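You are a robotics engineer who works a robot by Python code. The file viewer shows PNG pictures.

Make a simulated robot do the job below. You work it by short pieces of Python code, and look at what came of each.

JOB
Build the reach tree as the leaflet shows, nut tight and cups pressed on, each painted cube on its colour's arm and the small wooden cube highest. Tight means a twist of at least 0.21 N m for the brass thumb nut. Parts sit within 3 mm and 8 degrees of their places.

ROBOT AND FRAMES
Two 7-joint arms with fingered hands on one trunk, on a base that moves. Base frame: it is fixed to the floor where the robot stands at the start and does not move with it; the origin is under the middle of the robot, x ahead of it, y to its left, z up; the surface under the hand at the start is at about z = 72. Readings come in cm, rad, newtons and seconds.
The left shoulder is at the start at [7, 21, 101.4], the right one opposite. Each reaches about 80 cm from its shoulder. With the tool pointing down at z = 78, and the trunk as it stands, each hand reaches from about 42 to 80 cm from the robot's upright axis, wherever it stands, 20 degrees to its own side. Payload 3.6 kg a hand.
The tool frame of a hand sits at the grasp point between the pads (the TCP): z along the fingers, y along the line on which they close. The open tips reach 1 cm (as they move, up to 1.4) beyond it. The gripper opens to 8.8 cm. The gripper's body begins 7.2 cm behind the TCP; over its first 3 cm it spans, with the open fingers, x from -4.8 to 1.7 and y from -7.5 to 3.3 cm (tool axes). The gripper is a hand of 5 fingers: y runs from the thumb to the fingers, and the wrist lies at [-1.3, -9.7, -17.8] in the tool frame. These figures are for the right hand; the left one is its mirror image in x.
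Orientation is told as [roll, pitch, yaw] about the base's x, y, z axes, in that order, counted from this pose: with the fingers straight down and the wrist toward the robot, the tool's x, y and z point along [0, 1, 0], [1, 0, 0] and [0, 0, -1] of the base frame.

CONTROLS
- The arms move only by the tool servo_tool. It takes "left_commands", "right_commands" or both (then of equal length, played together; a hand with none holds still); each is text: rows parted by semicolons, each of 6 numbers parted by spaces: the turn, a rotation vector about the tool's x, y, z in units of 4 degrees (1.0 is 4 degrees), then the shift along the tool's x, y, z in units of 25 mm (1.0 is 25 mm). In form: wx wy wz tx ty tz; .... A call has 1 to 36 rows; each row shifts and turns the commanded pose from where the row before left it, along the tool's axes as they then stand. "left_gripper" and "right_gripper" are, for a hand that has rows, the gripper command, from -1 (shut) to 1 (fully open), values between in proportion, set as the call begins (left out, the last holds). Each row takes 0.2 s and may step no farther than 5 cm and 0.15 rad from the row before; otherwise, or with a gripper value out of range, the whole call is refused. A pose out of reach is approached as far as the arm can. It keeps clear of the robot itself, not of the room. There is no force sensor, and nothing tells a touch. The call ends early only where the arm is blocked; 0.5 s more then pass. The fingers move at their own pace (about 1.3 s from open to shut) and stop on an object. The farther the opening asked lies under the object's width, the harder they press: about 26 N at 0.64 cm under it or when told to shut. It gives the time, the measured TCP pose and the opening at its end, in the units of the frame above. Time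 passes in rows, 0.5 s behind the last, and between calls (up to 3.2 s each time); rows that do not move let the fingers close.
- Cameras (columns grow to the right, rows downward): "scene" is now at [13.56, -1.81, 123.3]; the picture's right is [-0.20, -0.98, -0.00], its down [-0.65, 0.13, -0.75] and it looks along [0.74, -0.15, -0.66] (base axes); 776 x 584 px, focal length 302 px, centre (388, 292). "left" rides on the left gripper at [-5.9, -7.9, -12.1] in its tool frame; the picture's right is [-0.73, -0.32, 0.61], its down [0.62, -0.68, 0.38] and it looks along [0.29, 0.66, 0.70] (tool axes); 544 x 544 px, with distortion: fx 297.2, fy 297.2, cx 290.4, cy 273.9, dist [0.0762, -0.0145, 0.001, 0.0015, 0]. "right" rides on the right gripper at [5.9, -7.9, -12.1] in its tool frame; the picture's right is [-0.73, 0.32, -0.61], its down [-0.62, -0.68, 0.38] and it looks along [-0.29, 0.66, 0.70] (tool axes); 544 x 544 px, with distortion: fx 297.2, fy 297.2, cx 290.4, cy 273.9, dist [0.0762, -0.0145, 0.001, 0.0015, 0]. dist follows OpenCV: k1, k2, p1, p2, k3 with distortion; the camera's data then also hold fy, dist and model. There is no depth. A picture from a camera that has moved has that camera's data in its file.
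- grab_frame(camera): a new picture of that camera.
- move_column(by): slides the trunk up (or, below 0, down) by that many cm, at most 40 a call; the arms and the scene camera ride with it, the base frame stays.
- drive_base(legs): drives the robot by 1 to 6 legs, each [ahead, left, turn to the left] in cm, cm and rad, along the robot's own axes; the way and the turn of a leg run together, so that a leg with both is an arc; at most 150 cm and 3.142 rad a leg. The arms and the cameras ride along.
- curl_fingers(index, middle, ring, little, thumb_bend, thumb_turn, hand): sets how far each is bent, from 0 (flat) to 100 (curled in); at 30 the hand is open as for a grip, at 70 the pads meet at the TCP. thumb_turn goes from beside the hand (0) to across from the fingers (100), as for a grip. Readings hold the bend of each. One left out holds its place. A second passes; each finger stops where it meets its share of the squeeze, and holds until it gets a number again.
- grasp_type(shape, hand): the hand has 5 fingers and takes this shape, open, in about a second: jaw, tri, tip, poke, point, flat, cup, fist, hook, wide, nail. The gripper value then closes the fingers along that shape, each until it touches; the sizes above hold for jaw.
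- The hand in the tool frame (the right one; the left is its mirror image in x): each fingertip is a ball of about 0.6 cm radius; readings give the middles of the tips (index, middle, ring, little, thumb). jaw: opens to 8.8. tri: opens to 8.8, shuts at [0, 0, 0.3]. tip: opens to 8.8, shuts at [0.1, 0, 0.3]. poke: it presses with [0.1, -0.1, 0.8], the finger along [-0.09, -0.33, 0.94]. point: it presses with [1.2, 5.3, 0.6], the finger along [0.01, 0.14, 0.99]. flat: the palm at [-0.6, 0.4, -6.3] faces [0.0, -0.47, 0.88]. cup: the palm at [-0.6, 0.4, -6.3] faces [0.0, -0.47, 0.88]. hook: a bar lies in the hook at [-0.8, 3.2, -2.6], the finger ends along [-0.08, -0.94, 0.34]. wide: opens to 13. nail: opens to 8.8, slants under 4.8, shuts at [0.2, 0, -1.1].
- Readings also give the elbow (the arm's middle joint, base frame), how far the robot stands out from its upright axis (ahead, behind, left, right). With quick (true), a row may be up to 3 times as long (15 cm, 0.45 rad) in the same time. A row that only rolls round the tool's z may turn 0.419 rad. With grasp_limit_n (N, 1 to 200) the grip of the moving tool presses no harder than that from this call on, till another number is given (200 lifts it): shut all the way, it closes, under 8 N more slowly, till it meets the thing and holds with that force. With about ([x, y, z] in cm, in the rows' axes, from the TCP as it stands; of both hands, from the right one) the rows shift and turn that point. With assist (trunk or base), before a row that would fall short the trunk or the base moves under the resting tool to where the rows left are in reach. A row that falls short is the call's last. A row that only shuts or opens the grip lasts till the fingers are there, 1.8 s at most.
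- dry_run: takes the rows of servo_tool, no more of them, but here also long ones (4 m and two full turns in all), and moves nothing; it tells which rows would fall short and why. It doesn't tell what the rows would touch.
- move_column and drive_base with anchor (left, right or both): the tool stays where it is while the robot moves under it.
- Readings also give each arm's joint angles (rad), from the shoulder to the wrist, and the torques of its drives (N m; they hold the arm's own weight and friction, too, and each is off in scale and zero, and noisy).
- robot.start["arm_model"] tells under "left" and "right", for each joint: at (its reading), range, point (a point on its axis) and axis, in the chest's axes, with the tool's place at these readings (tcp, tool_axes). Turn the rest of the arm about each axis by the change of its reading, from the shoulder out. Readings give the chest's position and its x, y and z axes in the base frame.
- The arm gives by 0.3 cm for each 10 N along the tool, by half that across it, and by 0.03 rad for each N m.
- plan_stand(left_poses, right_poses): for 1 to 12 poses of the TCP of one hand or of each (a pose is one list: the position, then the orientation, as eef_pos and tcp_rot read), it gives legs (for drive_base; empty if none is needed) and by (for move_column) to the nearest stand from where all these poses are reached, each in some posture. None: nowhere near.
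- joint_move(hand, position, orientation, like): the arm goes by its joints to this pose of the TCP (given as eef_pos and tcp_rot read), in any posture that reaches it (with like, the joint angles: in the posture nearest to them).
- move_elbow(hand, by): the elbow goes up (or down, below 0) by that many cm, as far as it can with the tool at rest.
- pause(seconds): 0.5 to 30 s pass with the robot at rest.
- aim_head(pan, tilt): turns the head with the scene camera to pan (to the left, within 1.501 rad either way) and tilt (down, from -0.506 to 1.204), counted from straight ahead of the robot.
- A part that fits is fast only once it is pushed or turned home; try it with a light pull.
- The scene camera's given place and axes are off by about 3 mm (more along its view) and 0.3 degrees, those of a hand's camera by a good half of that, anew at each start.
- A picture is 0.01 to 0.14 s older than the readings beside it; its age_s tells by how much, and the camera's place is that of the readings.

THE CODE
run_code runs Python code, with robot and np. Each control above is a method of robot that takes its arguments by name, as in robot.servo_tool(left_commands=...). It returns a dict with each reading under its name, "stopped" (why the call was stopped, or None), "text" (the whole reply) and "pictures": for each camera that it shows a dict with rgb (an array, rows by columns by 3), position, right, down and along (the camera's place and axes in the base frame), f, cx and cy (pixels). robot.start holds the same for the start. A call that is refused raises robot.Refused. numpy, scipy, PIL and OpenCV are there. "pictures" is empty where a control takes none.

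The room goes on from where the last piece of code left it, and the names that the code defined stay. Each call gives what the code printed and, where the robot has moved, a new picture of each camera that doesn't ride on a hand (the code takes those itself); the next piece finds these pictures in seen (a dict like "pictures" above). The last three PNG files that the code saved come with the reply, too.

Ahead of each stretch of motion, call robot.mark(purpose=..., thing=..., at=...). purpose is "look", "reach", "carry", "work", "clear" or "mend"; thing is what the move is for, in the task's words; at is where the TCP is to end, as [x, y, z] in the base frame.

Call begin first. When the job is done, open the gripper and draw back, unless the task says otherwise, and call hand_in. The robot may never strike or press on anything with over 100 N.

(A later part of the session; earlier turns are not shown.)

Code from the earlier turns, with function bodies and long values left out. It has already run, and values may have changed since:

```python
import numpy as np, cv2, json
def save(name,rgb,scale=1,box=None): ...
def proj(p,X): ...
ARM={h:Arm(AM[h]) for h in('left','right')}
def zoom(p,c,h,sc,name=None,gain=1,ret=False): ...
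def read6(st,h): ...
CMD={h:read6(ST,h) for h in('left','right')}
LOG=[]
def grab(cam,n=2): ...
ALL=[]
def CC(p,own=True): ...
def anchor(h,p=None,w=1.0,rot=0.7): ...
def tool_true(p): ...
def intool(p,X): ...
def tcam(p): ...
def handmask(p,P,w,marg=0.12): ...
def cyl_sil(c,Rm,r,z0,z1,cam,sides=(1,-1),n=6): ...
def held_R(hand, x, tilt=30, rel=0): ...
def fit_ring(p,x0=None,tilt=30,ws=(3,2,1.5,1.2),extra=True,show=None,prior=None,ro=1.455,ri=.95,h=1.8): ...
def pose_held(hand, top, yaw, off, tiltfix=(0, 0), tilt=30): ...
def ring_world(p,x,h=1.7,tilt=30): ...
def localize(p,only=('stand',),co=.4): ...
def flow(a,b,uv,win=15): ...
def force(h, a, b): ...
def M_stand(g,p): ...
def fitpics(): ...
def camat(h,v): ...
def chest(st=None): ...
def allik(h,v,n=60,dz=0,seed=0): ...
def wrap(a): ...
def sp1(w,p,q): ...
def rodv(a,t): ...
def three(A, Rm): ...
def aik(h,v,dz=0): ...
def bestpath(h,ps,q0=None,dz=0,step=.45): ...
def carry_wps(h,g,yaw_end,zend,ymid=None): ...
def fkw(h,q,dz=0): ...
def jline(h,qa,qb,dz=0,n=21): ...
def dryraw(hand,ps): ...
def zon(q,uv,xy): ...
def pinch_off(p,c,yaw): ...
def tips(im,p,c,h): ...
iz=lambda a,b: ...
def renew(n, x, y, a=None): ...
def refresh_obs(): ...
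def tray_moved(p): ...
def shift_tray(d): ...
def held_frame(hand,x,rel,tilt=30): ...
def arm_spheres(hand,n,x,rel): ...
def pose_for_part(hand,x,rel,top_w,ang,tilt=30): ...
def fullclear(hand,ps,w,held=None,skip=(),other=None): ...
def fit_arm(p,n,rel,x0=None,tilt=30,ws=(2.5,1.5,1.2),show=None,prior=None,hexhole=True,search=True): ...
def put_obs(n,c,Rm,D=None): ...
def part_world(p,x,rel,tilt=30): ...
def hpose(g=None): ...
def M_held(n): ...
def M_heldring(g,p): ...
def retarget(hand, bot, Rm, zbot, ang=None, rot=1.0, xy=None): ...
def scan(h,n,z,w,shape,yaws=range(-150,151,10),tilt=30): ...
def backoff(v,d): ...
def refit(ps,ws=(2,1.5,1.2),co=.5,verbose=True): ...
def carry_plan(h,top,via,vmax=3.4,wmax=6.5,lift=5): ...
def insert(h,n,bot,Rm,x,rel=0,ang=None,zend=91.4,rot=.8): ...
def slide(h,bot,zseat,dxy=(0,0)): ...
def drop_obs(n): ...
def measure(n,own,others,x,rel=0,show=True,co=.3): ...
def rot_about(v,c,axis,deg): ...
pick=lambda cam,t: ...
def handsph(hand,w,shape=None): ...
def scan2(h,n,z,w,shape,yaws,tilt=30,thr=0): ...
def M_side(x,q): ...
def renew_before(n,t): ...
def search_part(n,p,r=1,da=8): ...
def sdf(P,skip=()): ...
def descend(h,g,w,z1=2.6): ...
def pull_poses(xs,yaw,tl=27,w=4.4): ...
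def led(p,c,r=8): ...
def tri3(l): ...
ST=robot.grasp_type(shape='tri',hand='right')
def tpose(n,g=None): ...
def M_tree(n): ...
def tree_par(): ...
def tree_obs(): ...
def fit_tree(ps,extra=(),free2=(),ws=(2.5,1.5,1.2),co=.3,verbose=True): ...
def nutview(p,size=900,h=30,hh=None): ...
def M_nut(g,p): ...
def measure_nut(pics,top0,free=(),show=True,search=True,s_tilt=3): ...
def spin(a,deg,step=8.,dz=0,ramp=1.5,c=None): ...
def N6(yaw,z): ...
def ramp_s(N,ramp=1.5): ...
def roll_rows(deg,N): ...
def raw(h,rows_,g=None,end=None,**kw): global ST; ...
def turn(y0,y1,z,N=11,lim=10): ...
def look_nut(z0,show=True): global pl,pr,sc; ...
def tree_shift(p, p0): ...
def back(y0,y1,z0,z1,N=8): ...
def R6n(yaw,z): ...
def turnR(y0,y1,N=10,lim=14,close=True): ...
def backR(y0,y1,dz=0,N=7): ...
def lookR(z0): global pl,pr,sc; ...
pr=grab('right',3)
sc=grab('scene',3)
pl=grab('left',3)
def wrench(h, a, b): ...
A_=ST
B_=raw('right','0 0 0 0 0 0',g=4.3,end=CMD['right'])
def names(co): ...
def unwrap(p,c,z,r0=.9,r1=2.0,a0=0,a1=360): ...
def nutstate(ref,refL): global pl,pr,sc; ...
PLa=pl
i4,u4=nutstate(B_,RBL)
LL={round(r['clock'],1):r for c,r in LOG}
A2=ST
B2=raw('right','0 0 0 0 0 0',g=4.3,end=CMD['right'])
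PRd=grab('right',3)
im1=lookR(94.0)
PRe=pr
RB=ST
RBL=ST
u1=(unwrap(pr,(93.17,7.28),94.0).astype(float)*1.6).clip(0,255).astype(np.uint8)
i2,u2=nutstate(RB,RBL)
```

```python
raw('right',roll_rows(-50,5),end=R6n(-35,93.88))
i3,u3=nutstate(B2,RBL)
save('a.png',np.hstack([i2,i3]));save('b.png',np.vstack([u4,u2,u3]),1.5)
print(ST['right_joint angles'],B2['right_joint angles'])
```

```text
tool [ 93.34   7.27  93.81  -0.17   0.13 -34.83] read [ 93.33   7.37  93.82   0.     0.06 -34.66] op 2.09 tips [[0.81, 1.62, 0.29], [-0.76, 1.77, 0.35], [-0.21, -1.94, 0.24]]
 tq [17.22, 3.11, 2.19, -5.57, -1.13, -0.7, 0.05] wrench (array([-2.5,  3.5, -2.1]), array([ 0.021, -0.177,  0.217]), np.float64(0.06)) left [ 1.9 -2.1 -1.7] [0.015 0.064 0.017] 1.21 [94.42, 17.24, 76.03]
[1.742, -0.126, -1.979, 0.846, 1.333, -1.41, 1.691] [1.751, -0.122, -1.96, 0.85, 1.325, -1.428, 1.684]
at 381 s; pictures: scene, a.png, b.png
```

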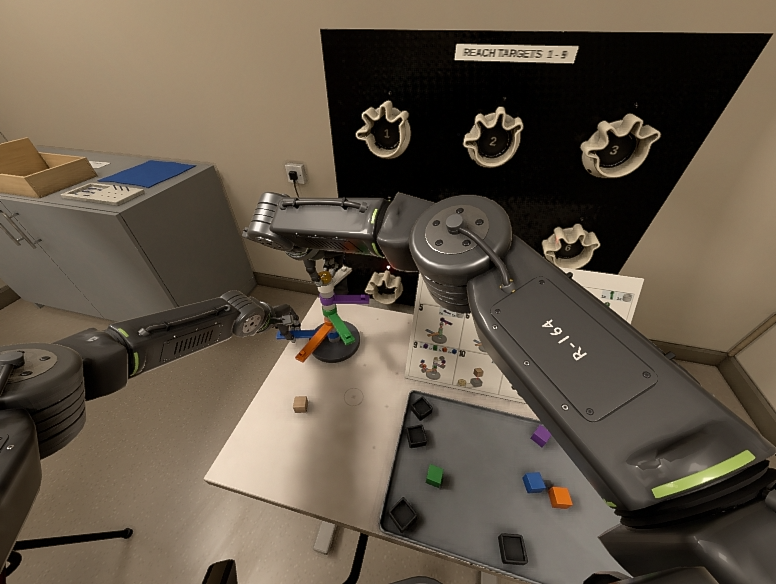

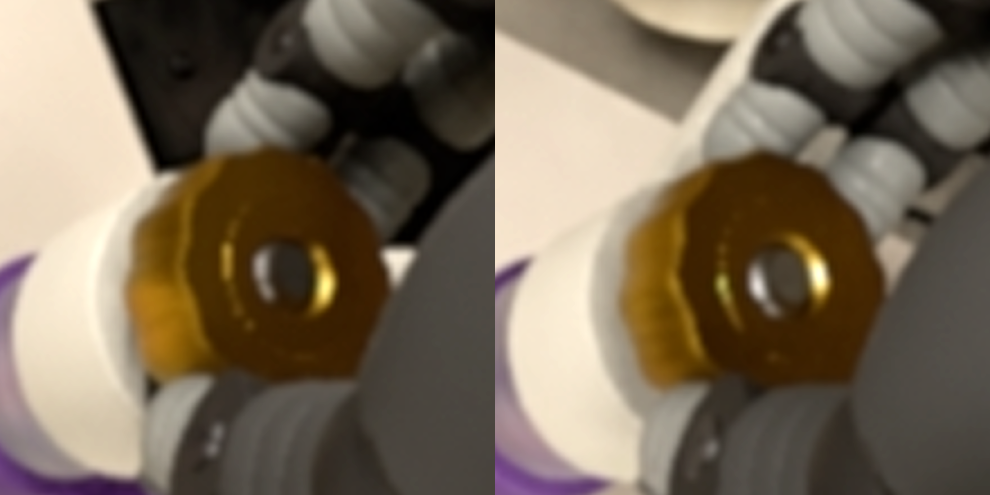

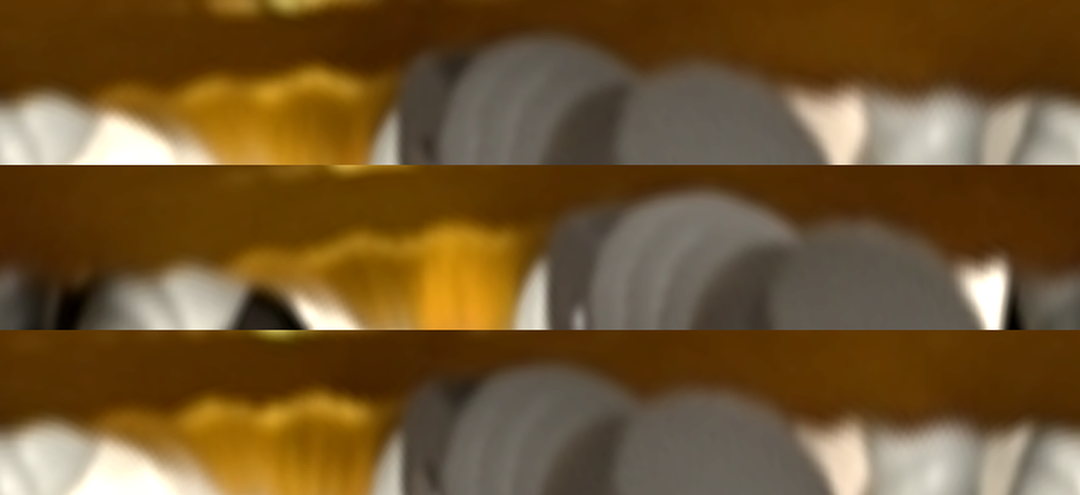

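```python
L_=[p for p in ALL if p['cam']=='right' and 'cmd' in p and p['st']['clock']>364 and p['cmd']['right'][5]<-30]
print([(p['id'],p['st']['clock'],p['cmd']['right'][5],p['st']['right_opening']) for p in L_])
sel=[L_[1],L_[3],L_[-1]]
ims=[]
for p in sel:
    im=zoom(p,(270,328),42,8,gain=1.3)[0].copy()
    ims.append(im)
save('a.png',np.hstack(ims))
```

```text
[(227, 364.5, np.float64(-40.0), 1.75), (230, 364.5, np.float64(-40.0), 1.75), (233, 366.1, np.float64(-40.0), 4.3), (248, 372.8, np.float64(-35.0), 1.97), (251, 374.6, np.float64(-35.0), 4.31), (258, 381.4, np.float64(-35.0), 2.09)]
at 381 s; pictures: none, as the robot has not moved
```

```python
import os,time
save('cmp1.png',np.hstack(ims)); print(os.getcwd(), os.path.getsize('cmp1.png'), np.hstack(ims).shape)
```

```text
/workdir/runs/start0 787550 (672, 2016, 3)
at 381 s; pictures: none, as the robot has not moved
```

View /workdir/runs/start0/cmp1.png

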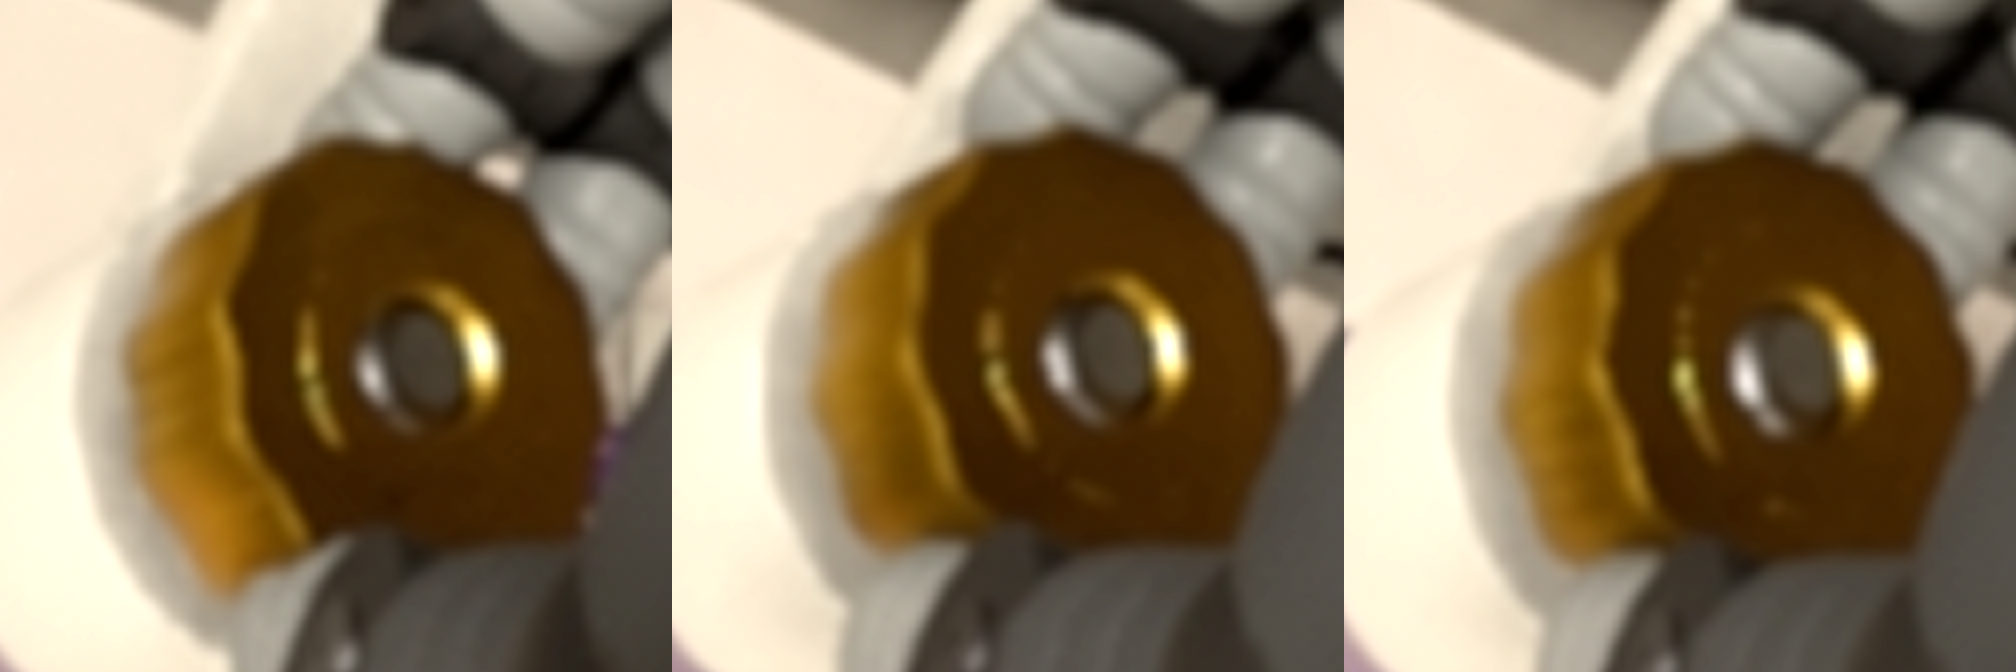

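```python
def stroke(z=93.85,lim=20,y0=65,y1=-35,dz=0):
    global RB,RBL,PRe
    a=CMD['right'][5];rr=roll_rows(y0-a,7).split('; ');l=rr[-1].split();l[5]=f'{dz/2.5:.4f}';rr[-1]=' '.join(l)
    raw('right','0 0 0 0 0 0; '+'; '.join(rr),g=4.3,end=R6n(y0,CMD['right'][2]-dz));RB=RBL=ST;PRe=grab('right',2)
    raw('right','0 0 0 0 0 0; '+roll_rows(y1-y0,10),g=0,end=R6n(y1,CMD['right'][2]),grasp_limit_n=lim)
    return nutstate(B2,RBL)
robot.mark(purpose='work',thing='brass thumb nut',at=[93.19,7.25,93.85])
iprev,uprev=i3,u3
i3,u3=stroke()
save('a.png',np.hstack([iprev,i3]));save('b.png',np.vstack([uprev,u3]),1.5);save('c.png',np.hstack([PLa['rgb'],pl['rgb']]))
```

```text
tool [ 93.14   6.83  93.9   -0.1   -0.25 -34.9 ] read [ 93.19   6.95  93.88  -0.11  -0.17 -34.84] op 1.89 tips [[0.68, 1.8, 0.37], [-0.76, 1.19, 0.2], [-0.17, -1.68, 0.2]]
 tq [16.71, -0.41, 4.38, -4.25, -0.93, 0.67, 0.25] wrench (array([-3.9, -4. , -1.4]), array([ 0.179, -0.027,  0.276]), np.float64(0.061)) left [ 1.8  0.1 -0.9] [-0.112  0.043 -0.089] 1.25 [94.36, 17.26, 75.98]
at 388 s; pictures: scene, a.png, b.png, c.png
```

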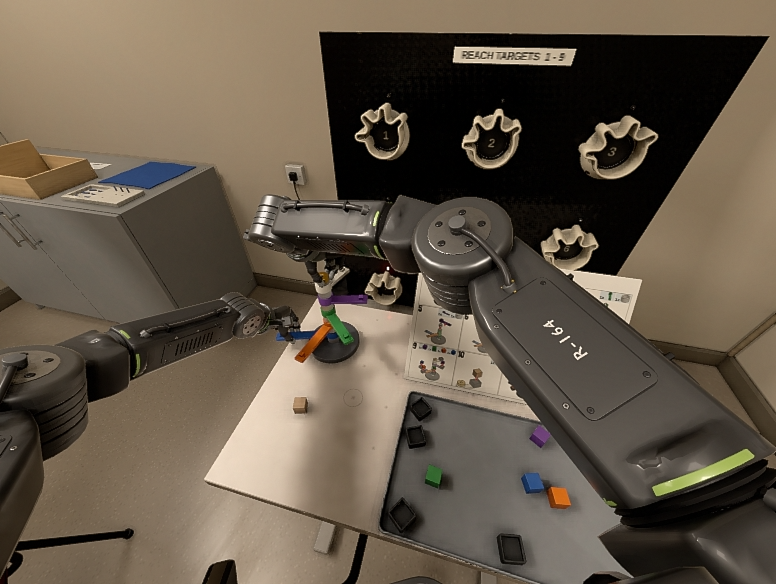

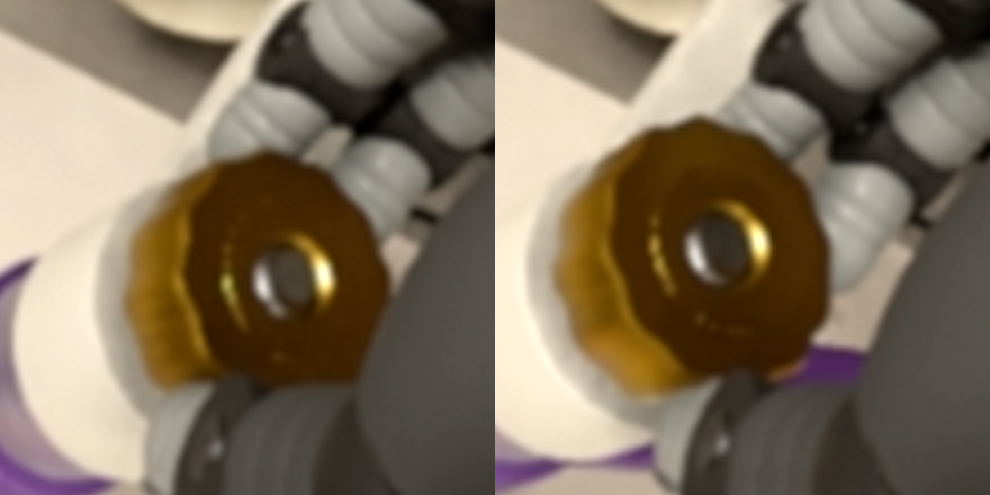

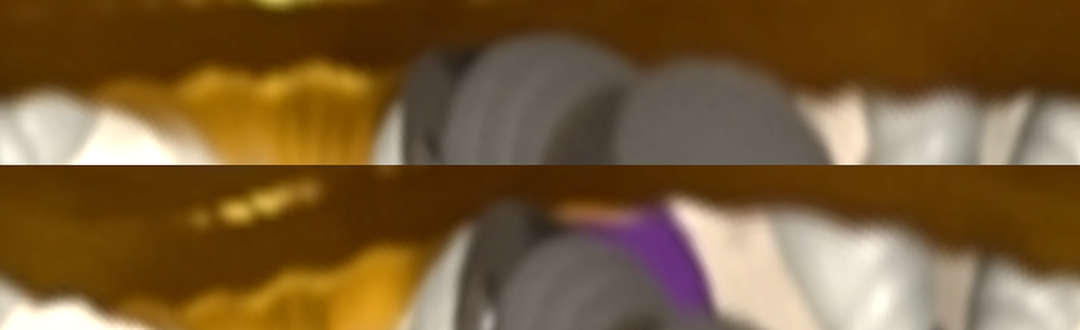

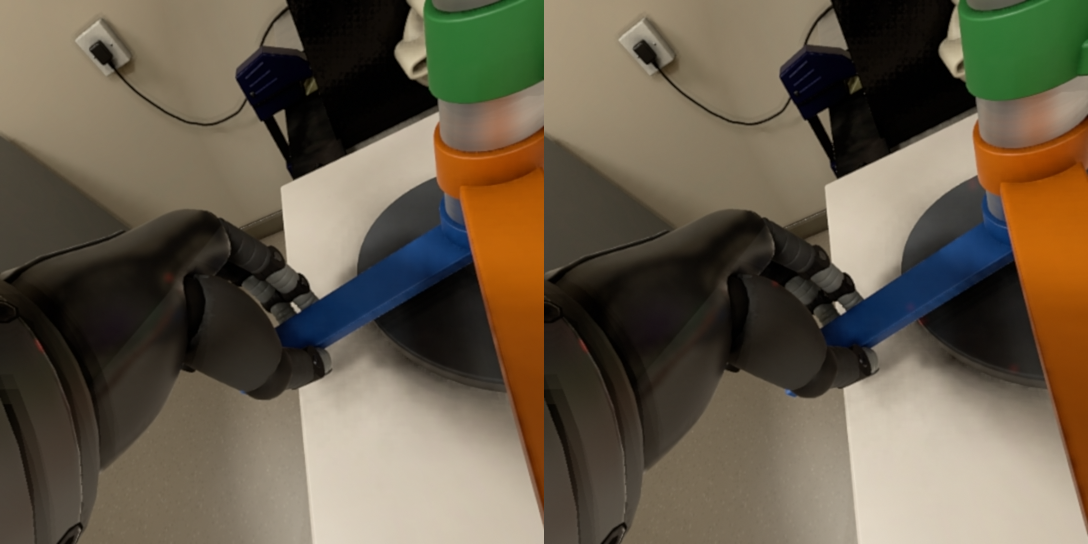

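```python
A3=ST;PRf=pr;PLf=pl
B3=raw('right','0 0 0 0 0 0',g=4.3,end=CMD['right'])
print('held',wrench('right',B3,A3),A3['right_joint torques'],B3['right_joint torques'],read6(A3,'right').round(2),read6(B3,'right').round(2),'left',force('left',B3,A3))
im1=lookR(93.95);PRg=pr
u1=(unwrap(pr,hpose()[0][:2],93.95).astype(float)*1.6).clip(0,255).astype(np.uint8)
save('a.png',np.hstack([zoom(PRd,(275,325),55,4.5,gain=1.2)[0],im1]));save('b.png',np.vstack([uprev,u1]),1.5);save('c.png',np.hstack([PLa['rgb'],pl['rgb']]))
```

```text
held (array([-3.9, -4.3, -1.4]), array([ 0.207, -0.005,  0.326]), np.float64(0.061)) [16.71, -0.41, 4.38, -4.25, -0.93, 0.67, 0.25] [15.39, 1.13, 3.49, -3.23, -0.49, -0.09, -0.08] [ 93.19   6.95  93.88  -0.11  -0.17 -34.84] [ 93.22   7.13  93.85  -0.11  -0.11 -34.78] left [ 1.8  2.3 -0.5]
nut top [-0.05 -0.13] 93.83 bot [-0.054 -0.134] tilt [0. 0.] dims [1.16 1.5  0.5 ] se [0.23 0.08 0.19 0.5  0.5 ]
tool [ 93.23   7.14  93.97  -0.18  -0.12 -34.97] op 4.27 tips [[0.68, 2.83, 0.37], [-0.64, 2.67, 0.41], [-0.02, -2.86, 0.25]] 
 tq [15.39, 1.13, 3.49, -3.23, -0.49, -0.09, -0.08] left F [-0.1  0.5  0.6]
at 390 s; pictures: scene, a.png, b.png, c.png
```

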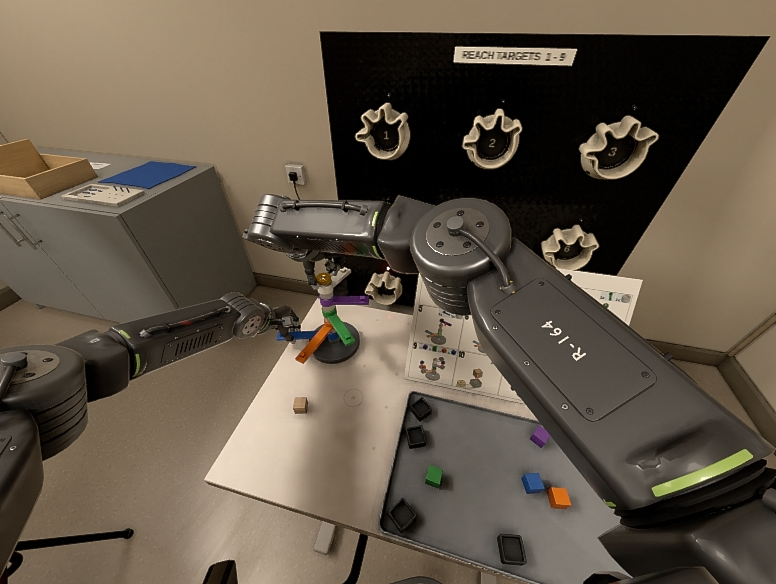

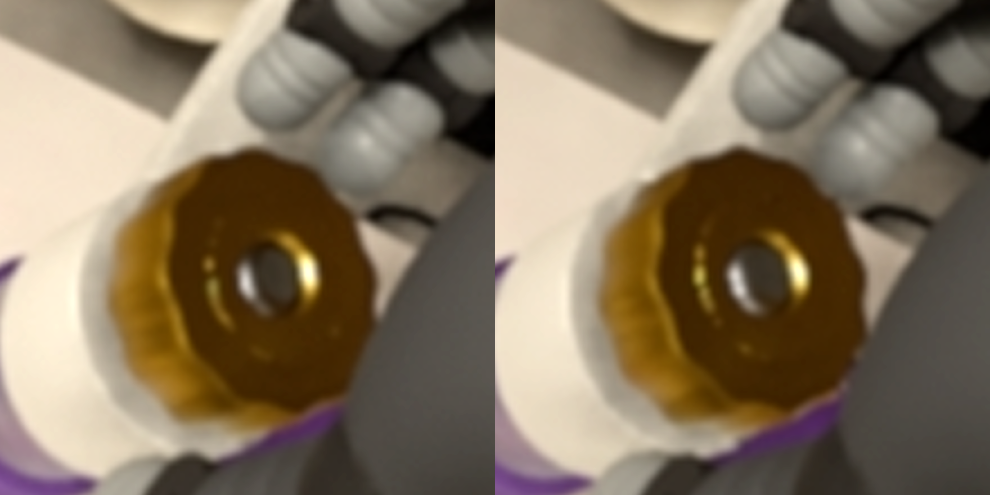

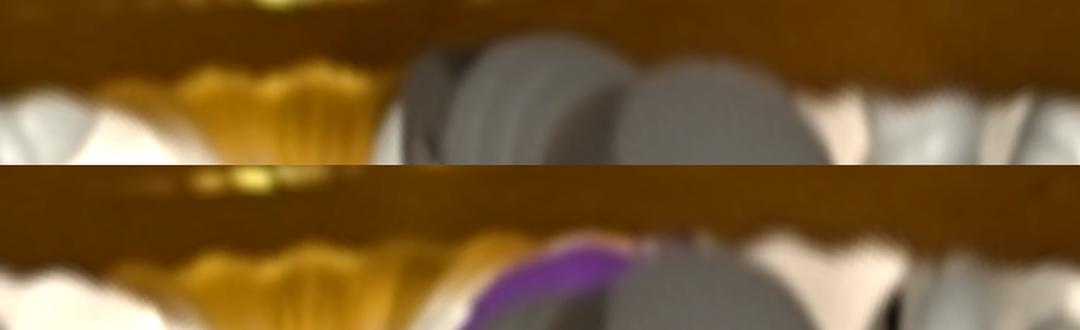

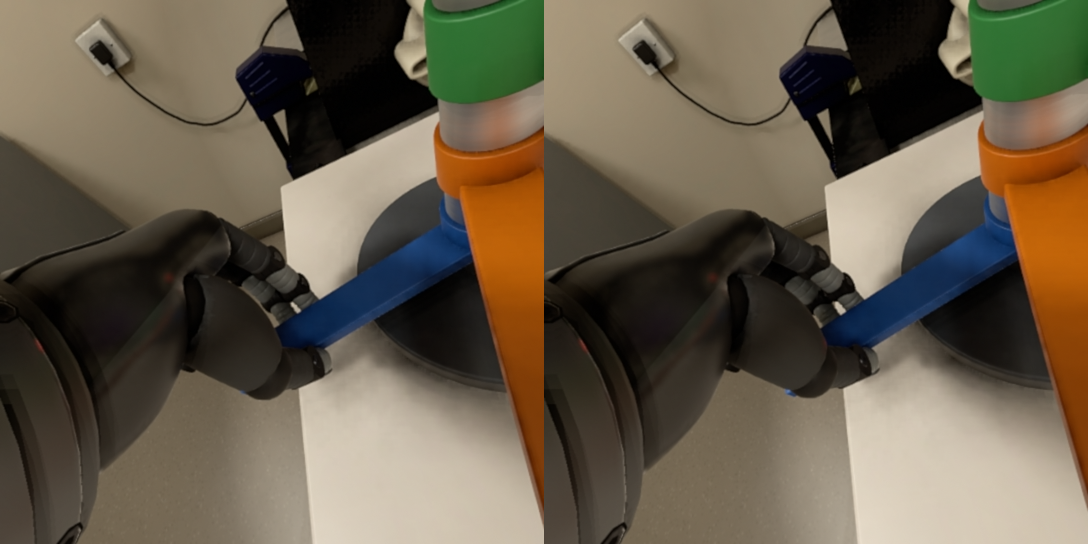

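```python
robot.mark(purpose='work',thing='brass thumb nut',at=[93.19,7.25,93.76])
rr=roll_rows(40,4).split('; ');l=rr[-2].split();l[5]=f'{.12/2.5:.4f}';rr[-2]=' '.join(l)
raw('right','; '.join(rr),end=R6n(5,93.76));RB=RBL=ST
im1=lookR(93.9);PRh=pr;ch_=hpose()[0]
u1=(unwrap(pr,(93.12,7.22),93.9).astype(float)*1.6).clip(0,255).astype(np.uint8)
raw('right','0 0 0 0 0 0; '+roll_rows(-20,4),g=0,end=R6n(-15,93.76),grasp_limit_n=26)
i2,u2=nutstate(RB,RBL);u2=(unwrap(pr,(93.12,7.22),93.9).astype(float)*1.6).clip(0,255).astype(np.uint8)
save('a.png',np.hstack([im1,i2]));save('b.png',np.vstack([u1,u2]),1.5);save('c.png',np.hstack([PLa['rgb'],pl['rgb']]))
```

```text
nut top [0.13 0.03] 93.95 bot [0.13  0.031] tilt [ 0. -0.] dims [1.16 1.5  0.5 ] se [0.15 0.07 0.25 0.5  0.5 ]
tool [93.34  7.2  93.8  -0.14 -0.09  5.04] op 4.27 tips [[0.68, 2.83, 0.37], [-0.64, 2.67, 0.41], [-0.02, -2.86, 0.25]] 
 tq [15.85, 0.47, 5.32, -1.66, -0.38, 0.02, -0.08] left F [0.  1.2 0.7]
tool [ 93.29   7.04  93.71  -0.24  -0.21 -14.78] read [ 93.28   7.06  93.83  -0.17  -0.23 -14.67] op 1.82 tips [[0.9, 1.7, 0.22], [-0.87, 1.47, 0.35], [-0.46, -1.77, 0.12]]
 tq [16.72, 0.32, 5.24, -1.94, -0.69, 0.18, 0.06] wrench (array([-1.6, -1. , -0.3]), array([0.093, 0.095, 0.145]), np.float64(0.055)) left [-1.  -2.4  0.5] [ 0.31  -0.012  0.137] 1.27 [94.17, 17.01, 75.98]
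at 394 s; pictures: scene, a.png, b.png, c.png
```

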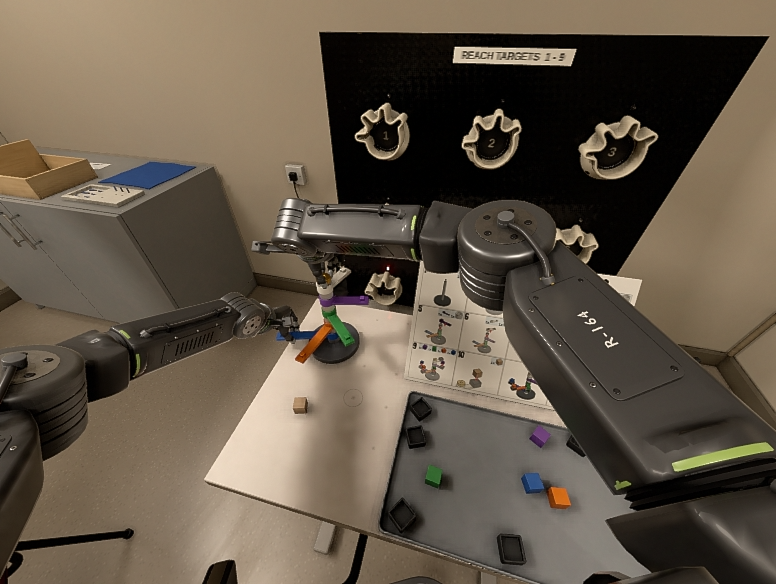

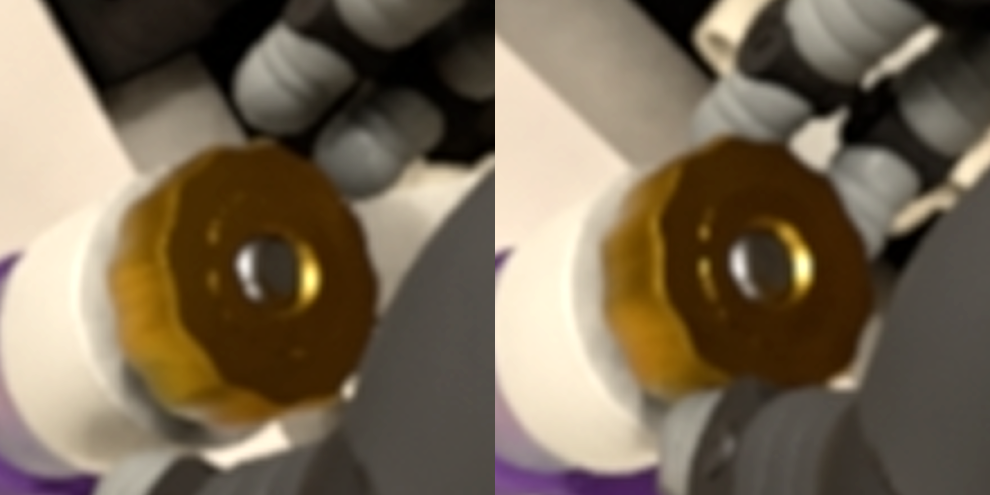

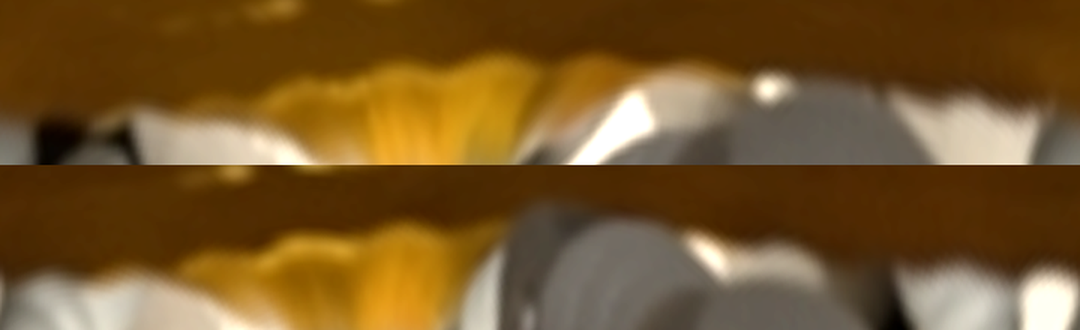

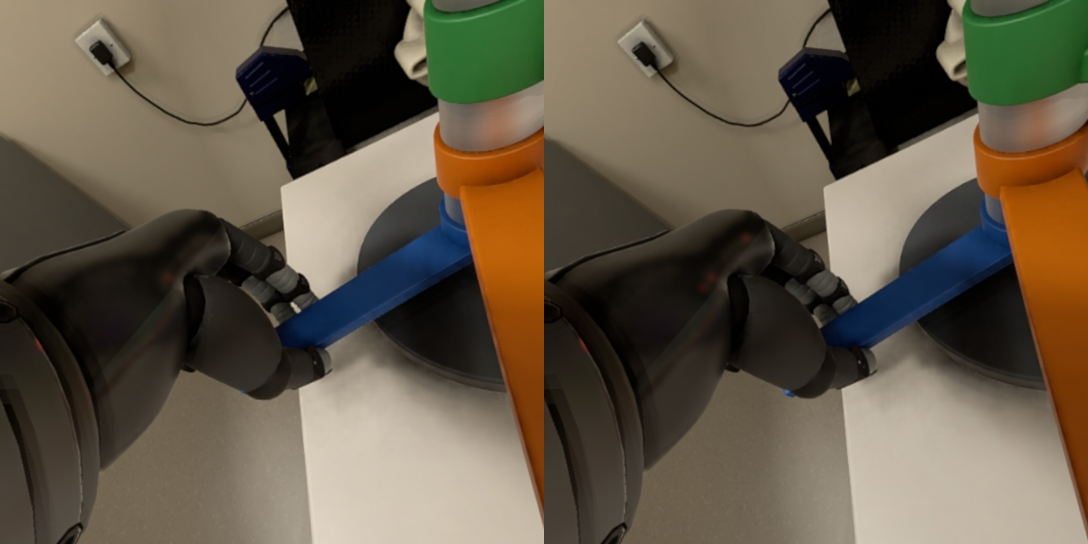

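```python
raw('right',roll_rows(-20,4),end=R6n(-35,93.76))
i3,u3=nutstate(B3,RBL);u3=(unwrap(pr,(93.12,7.22),93.9).astype(float)*1.6).clip(0,255).astype(np.uint8)
print(wrench('right',B2,ST),ST['right_bend'])
save('a.png',np.hstack([i2,i3]));save('b.png',np.vstack([u1,u2,u3]),1.5);save('c.png',np.hstack([PLa['rgb'],pl['rgb']]))
```

```text
tool [ 93.23   6.83  93.82  -0.16  -0.26 -34.25] read [ 93.26   7.08  93.88  -0.17  -0.17 -34.38] op 1.74 tips [[0.96, 1.72, 0.33], [-0.68, 1.41, 0.27], [-0.34, -1.74, 0.26]]
 tq [17.1, 0.59, 3.92, -5.1, -1.28, 0.47, 0.34] wrench (array([-5.3, -3.1, -1.8]), array([ 0.256, -0.001,  0.452]), np.float64(0.061)) left [ 3.6 -2.  -1.6] [0.16  0.047 0.06 ] 1.3 [94.26, 17.18, 76.05]
(array([-5.3, -2.8, -1.8]), array([ 0.228, -0.023,  0.402]), np.float64(0.061)) [60.0, 64.0, 100.0, 100.0, 60.0, 100.0]
at 395 s; pictures: scene, a.png, b.png, c.png
```

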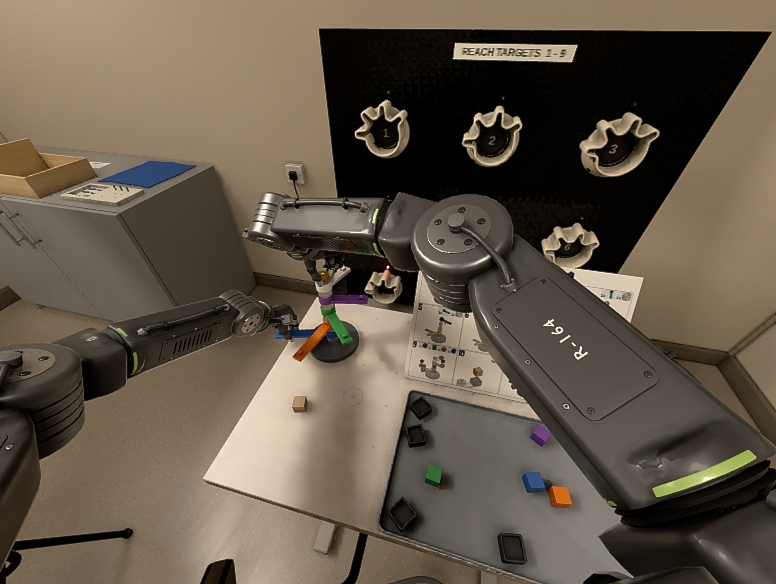

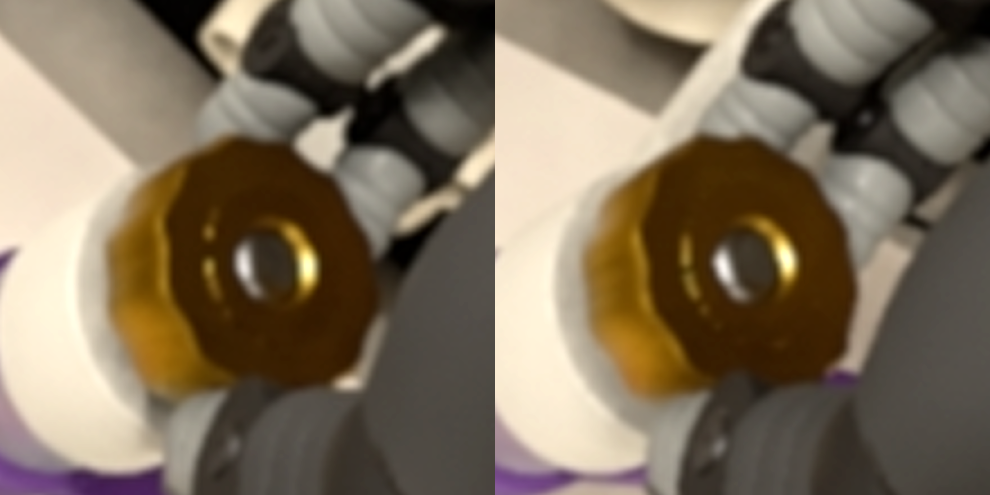

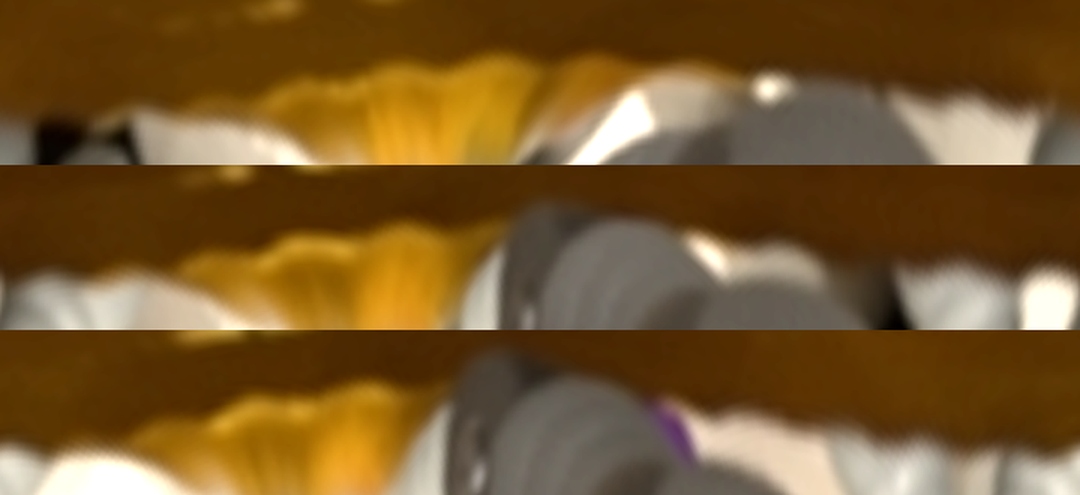

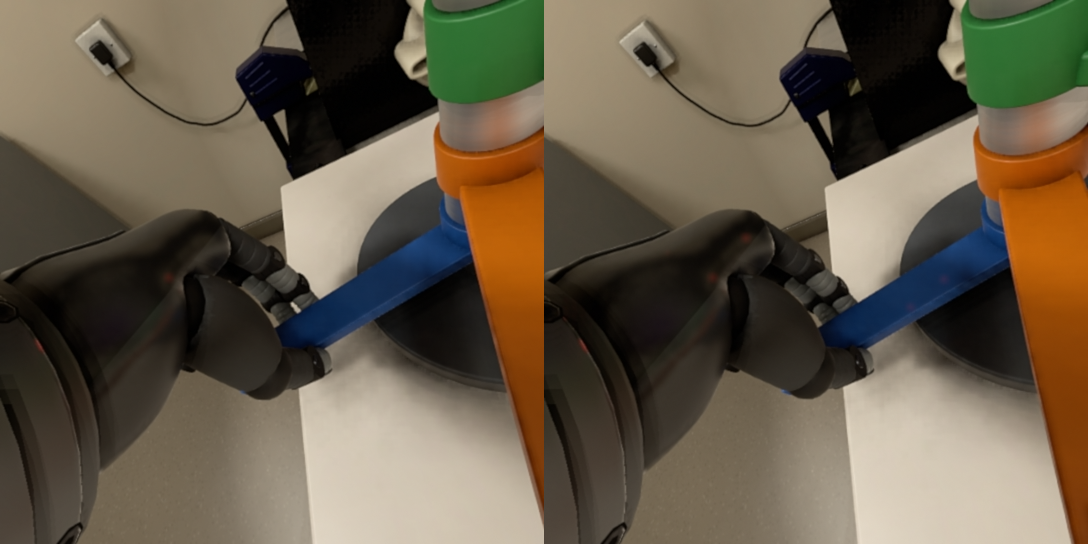

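```python
def wrench2(h,a,b,sx=.15,sy=.04,sd=(.45,.45,.3,.35,.07,.07,.035)):
    t,Rm,Ps,As=ARM[h].fk(b[h+'_joint angles']);J=np.c_[np.cross(As,(t-Ps)/100)@Rm,As@Rm]
    d=np.array(b[h+'_joint torques'])-a[h+'_joint torques'];w=1/np.array(sd)
    A_=np.r_[J*w[:,None],np.diag([1/10,1/10,1/10,1/sx,1/sy,1/1.])]
    x_=-np.linalg.lstsq(A_,np.r_[d*w,np.zeros(6)],rcond=None)[0];se=np.sqrt(np.diag(np.linalg.inv(A_.T@A_)))
    return dict(Ftool=x_[:3].round(1),Mtool=x_[3:].round(3),se=se[5].round(3),res=((d+J@x_)*w).round(1))
A4=ST
Bm={'right_joint torques':(np.array(B2['right_joint torques'])+B3['right_joint torques'])/2}
for n,a in(('373',A2),('381',LL_[0] if 0 else [r for c,r in LOG if abs(r['clock']-381.4)<.11][0]),('388',A3),('395',A4)):
    print(n,a['right_joint torques'],wrench2('right',Bm,a),'yaw',np.degrees(a['right_tcp_rot']).round(2))
print('364',wrench2('right',B_,A_ if isinstance(A_,dict) else LL[364.5]))
for t_ in (292.1,299.4,306.4,313.7,320.8,328.2,335.6,342.7,350.0):print(t_,wrench2('left',LL[352.7],LL[t_]))
t,Rm,Ps,As=ARM['right'].fk(ST['right_joint angles']);print((np.cross(As,(t-Ps)/100)@Rm).round(3),(As@Rm).round(2))
```

```text
373 [17.49, 1.64, 4.08, -5.44, -1.25, -0.02, 0.06] {'Ftool': array([-1. , -2.4,  3.8]), 'Mtool': array([-0.03 ,  0.006, -0.063]), 'se': np.float64(0.047), 'res': array([-1.4, -1.2,  1.4, -2.6, -0.2, -0.3, -0.2])} yaw [  0.    -0.11 -34.72]
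381 [17.22, 3.11, 2.19, -5.57, -1.13, -0.7, 0.05] {'Ftool': array([ 2.1, -3.6,  2.2]), 'Mtool': array([-0.064,  0.004, -0.162]), 'se': np.float64(0.047), 'res': array([ 0.6, -1.3, -1.4, -2.2,  0.6,  0.1, -0.2])} yaw [  0.     0.06 -34.66]
388 [16.71, -0.41, 4.38, -4.25, -0.93, 0.67, 0.25] {'Ftool': array([-4.7, -0.7,  1.5]), 'Mtool': array([ 0.091,  0.006, -0.198]), 'se': np.float64(0.047), 'res': array([-0.9, -1.5,  0.4, -1.5, -0.3, -0.3, -0.1])} yaw [ -0.11  -0.17 -34.84]
395 [17.1, 0.59, 3.92, -5.1, -1.28, 0.47, 0.34] {'Ftool': array([-4.3, -2.6,  1.9]), 'Mtool': array([ 0.118,  0.008, -0.3  ]), 'se': np.float64(0.047), 'res': array([-1. , -1.9,  0.4, -1.8, -0.4, -0.4, -0.1])} yaw [ -0.17  -0.17 -34.38]
364 {'Ftool': array([-2. , -1.9,  0.2]), 'Mtool': array([ 0.08 ,  0.007, -0.062]), 'se': np.float64(0.047), 'res': array([-0.8, -2.2, -0.4, -2.6, -0.1, -0.3, -0.2])}
292.1 {'Ftool': array([0. , 0.9, 1.1]), 'Mtool': array([-0.02 ,  0.004, -0.064]), 'se': np.float64(0.049), 'res': array([-0.6, -0.9,  1. , -1.6, -0.1, -0.3, -0. ])}
299.4 {'Ftool': array([2.1, 2.2, 2.2]), 'Mtool': array([-0.042,  0.003, -0.062]), 'se': np.float64(0.049), 'res': array([-0.2, -1.1,  0.7, -1.6, -0.1, -0.3, -0. ])}
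306.4 {'Ftool': array([2.1, 0.3, 0.7]), 'Mtool': array([-0.052,  0.001, -0.07 ]), 'se': np.float64(0.049), 'res': array([-0. , -1. ,  0.4, -1.1, -0.1, -0.2,  0. ])}
313.7 {'Ftool': array([2.5, 2.9, 0.1]), 'Mtool': array([-0.007,  0.004, -0.072]), 'se': np.float64(0.049), 'res': array([-0.4, -0.9,  0.7, -1.6,  0. , -0.3, -0.1])}
320.8 {'Ftool': array([ 1.7, -1.3,  0.4]), 'Mtool': array([-0.025,  0.001, -0.047]), 'se': np.float64(0.049), 'res': array([-0.5, -0.6,  1. , -0.8, -0.2, -0.2,  0. ])}
328.2 {'Ftool': array([1.5, 0.4, 0.4]), 'Mtool': array([-0.124,  0.001,  0.057]), 'se': np.float64(0.049), 'res': array([ 0.7, -1.9, -0.6, -2.1, -0.1, -0.4,  0. ])}
335.6 {'Ftool': array([1.1, 1.7, 0.8]), 'Mtool': array([-0.128, -0.003, -0.015]), 'se': np.float64(0.049), 'res': array([ 0.8, -1.2, -0.6, -0.6, -0.3, -0.2,  0.1])}
342.7 {'Ftool': array([2.3, 2.5, 0.4]), 'Mtool': array([ 0.041,  0.003, -0.081]), 'se': np.float64(0.049), 'res': array([-0.4,  0.1,  0.4, -0.3,  0.1, -0. , -0. ])}
350.0 {'Ftool': array([3.5, 1.1, 1.2]), 'Mtool': array([-0.018,  0.003, -0.067]), 'se': np.float64(0.049), 'res': array([-0.5, -0.8,  1. , -1.3, -0.1, -0.3, -0. ])}
[[ 0.112  0.147 -0.583]
 [-0.293  0.508 -0.035]
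 [ 0.181 -0.218 -0.148]
 [ 0.024 -0.31   0.142]
 [-0.018 -0.172  0.095]
 [ 0.199 -0.028  0.001]
 [ 0.03   0.01  -0.008]] [[-0.79  0.62  0.  ]
 [ 0.11  0.13  0.99]
 [ 0.7   0.7  -0.17]
 [ 0.18 -0.4  -0.9 ]
 [ 0.98  0.    0.19]
 [ 0.11  0.79 -0.6 ]
 [ 0.    0.6   0.8 ]]
at 395 s; pictures: none, as the robot has not moved
```

```python
robot.mark(purpose='work',thing='brass thumb nut',at=[93.19,7.25,93.76])
B4=raw('right','0 0 0 0 0 0',g=4.3,end=CMD['right']);print('held',wrench2('right',B4,A4))
PRi=grab('right',4)
raw('right',roll_rows(45,4),end=R6n(10,93.76));RB=RBL=ST
im1=lookR(93.9);PRj=pr
raw('right','0 0 0 0 0 0; '+'; '.join(f'0 0 {d/4:.4f} 0 0 0' for d in(11,17,17)),g=0,end=R6n(-35,93.76),grasp_limit_n=40)
A5=ST
i2,u2=nutstate(B4,RBL)
Bm={'right_joint torques':(np.array(B2['right_joint torques'])+B3['right_joint torques']+B4['right_joint torques'])/3}
print(wrench2('right',Bm,A5),wrench2('right',Bm,A4))
save('a.png',np.hstack([zoom(PRi,(275,325),55,4.5,gain=1.2)[0],i2]));save('c.png',np.hstack([PLa['rgb'],pl['rgb']]))
```

```text
held {'Ftool': array([-4.3, -2.4,  1.9]), 'Mtool': array([ 0.128,  0.007, -0.299]), 'se': np.float64(0.047), 'res': array([-1. , -1.7,  0.4, -1.4, -0.5, -0.4, -0.1])}
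nut top [-0.15 -0.07] 94.08 bot [-0.149 -0.069] tilt [ 0.1 -0. ] dims [1.16 1.5  0.5 ] se [0.05 0.02 0.06 0.49 0.49]
tool [93.36  7.13 93.94 -0.21 -0.1   9.96] op 4.37 tips [[0.8, 2.66, 0.27], [-0.83, 2.8, 0.3], [0.01, -2.9, 0.19]] 
 tq [16.06, 0.68, 5.44, -1.5, -0.29, 0.04, -0.09] left F [ 1.6 -0.4  1. ]
tool [ 93.03   7.01  93.94   0.02  -0.25 -35.2 ] read [ 93.16   7.27  93.88   0.06  -0.11 -34.95] op 1.34 tips [[0.97, 0.75, 0.1], [-0.94, 0.27, -0.29], [0.02, 1.12, -1.06]]
 tq [14.33, -0.36, 3.82, -2.22, -0.14, 0.2, -0.03] wrench (array([ 1. , -2.2,  1.8]), array([0.061, 0.117, 0.008]), np.float64(0.06)) left [-7.2  5.6 14.5] [0.177 0.188 0.189] 1.28 [94.23, 17.31, 76.42]
{'Ftool': array([-1.3,  1.8, -1.7]), 'Mtool': array([ 0.082,  0.   , -0.023]), 'se': np.float64(0.047), 'res': array([-0.3, -0. ,  0.2,  0.7, -0.3, -0.1,  0.1])} {'Ftool': array([-4.3, -2.5,  1.9]), 'Mtool': array([ 0.122,  0.007, -0.3  ]), 'se': np.float64(0.047), 'res': array([-1. , -1.8,  0.4, -1.7, -0.4, -0.4, -0.1])}
at 401 s; pictures: scene, a.png, c.png
```

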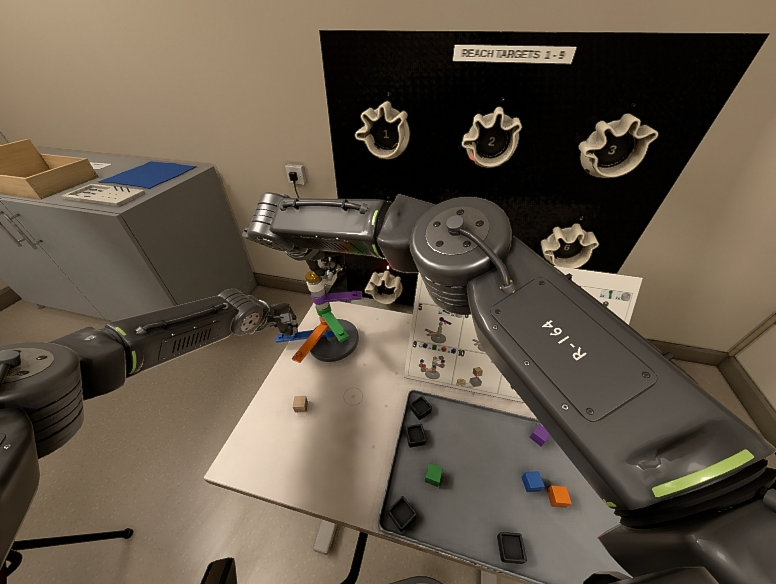

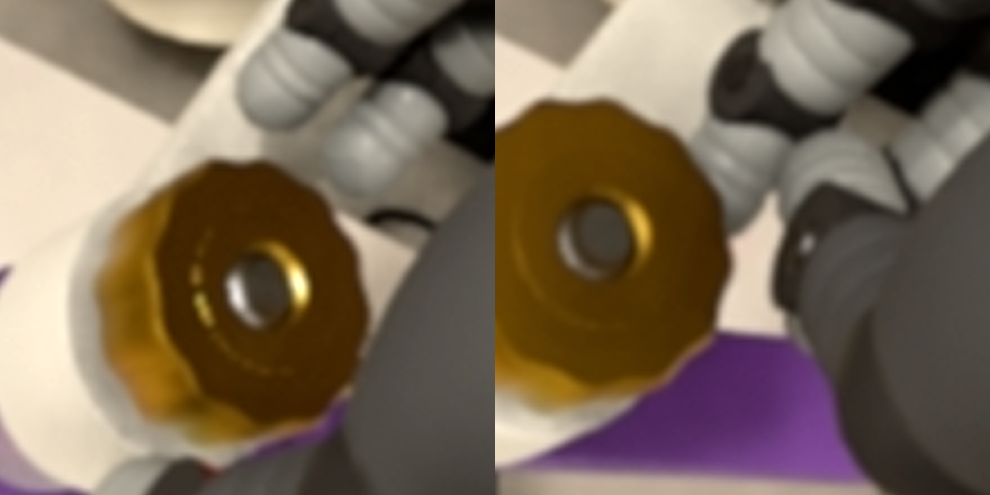

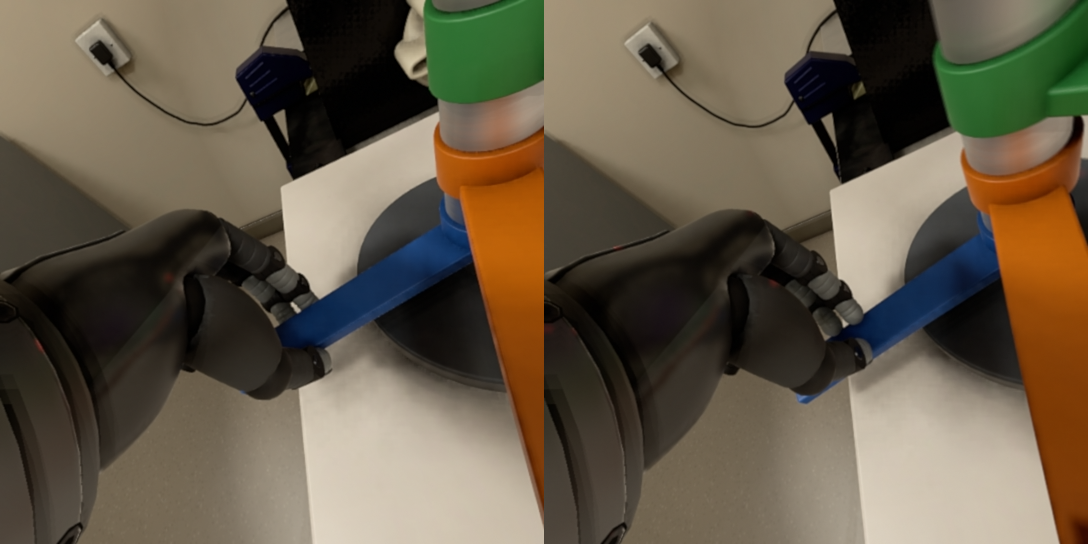

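```python
print(ST['text'])
save('a.png',np.hstack([pr['rgb'],pl['rgb']]));save('b.png',zoom(sc,(320,315),65,7,gain=1.3)[0]);save('c.png',zoom(pl,(300,335),80,5,gain=1.8)[0])
```

```text
clock: 400.8
left_eef_pos: [94.23, 17.31, 76.42]
left_tcp_rot: [-0.213, 0.001, -0.096]
left_opening: 1.28
left_shape: tri
left_bend: [69.0, 67.0, 100.0, 100.0, 62.0, 100.0]
left_fingertips: [[-0.52, 0.74, 0.35], [0.8, 1.0, 0.21], [2.08, -0.35, -5.55], [3.24, -0.43, -5.88], [-0.02, -1.24, 0.17]]
left_joint angles: [1.393, 0.419, -1.929, 1.042, 1.368, -0.466, 0.749]
left_joint torques: [8.84, -2.14, 1.66, 0.88, 0.02, 0.18, -0.16]
left_elbow: [60.98, 34.55, 106.34]
right_eef_pos: [93.16, 7.27, 93.88]
right_tcp_rot: [0.001, -0.002, -0.61]
right_opening: 1.34
right_shape: tri
right_bend: [71.0, 73.0, 100.0, 100.0, 79.0, 100.0]
right_fingertips: [[0.97, 0.75, 0.1], [-0.94, 0.27, -0.29], [-2.11, -0.58, -5.22], [-3.15, -0.6, -5.89], [0.02, 1.12, -1.06]]
right_joint angles: [1.733, -0.122, -1.96, 0.848, 1.311, -1.421, 1.693]
right_joint torques: [14.33, -0.36, 3.82, -2.22, -0.14, 0.2, -0.03]
right_elbow: [65.73, -10.93, 116.15]
right joints allow a turn about the tool's z of: [0.175, -2.094]
trunk travel left (down, up): [-65.9, 28.1]
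robot x, y, heading: [28.09, 1.39, 0.066]
stands out: [72.1, 26.7, 38.7, 26.9]
chest position: [28.03, 1.69, 112.3]
chest axes: [[0.9977, 0.0675, -0.0023], [-0.0675, 0.9977, -0.0011], [0.0022, 0.0012, 1.0]]
head pan, tilt: [-0.201, 0.719]
at 401 s; pictures: a.png, b.png, c.png
```

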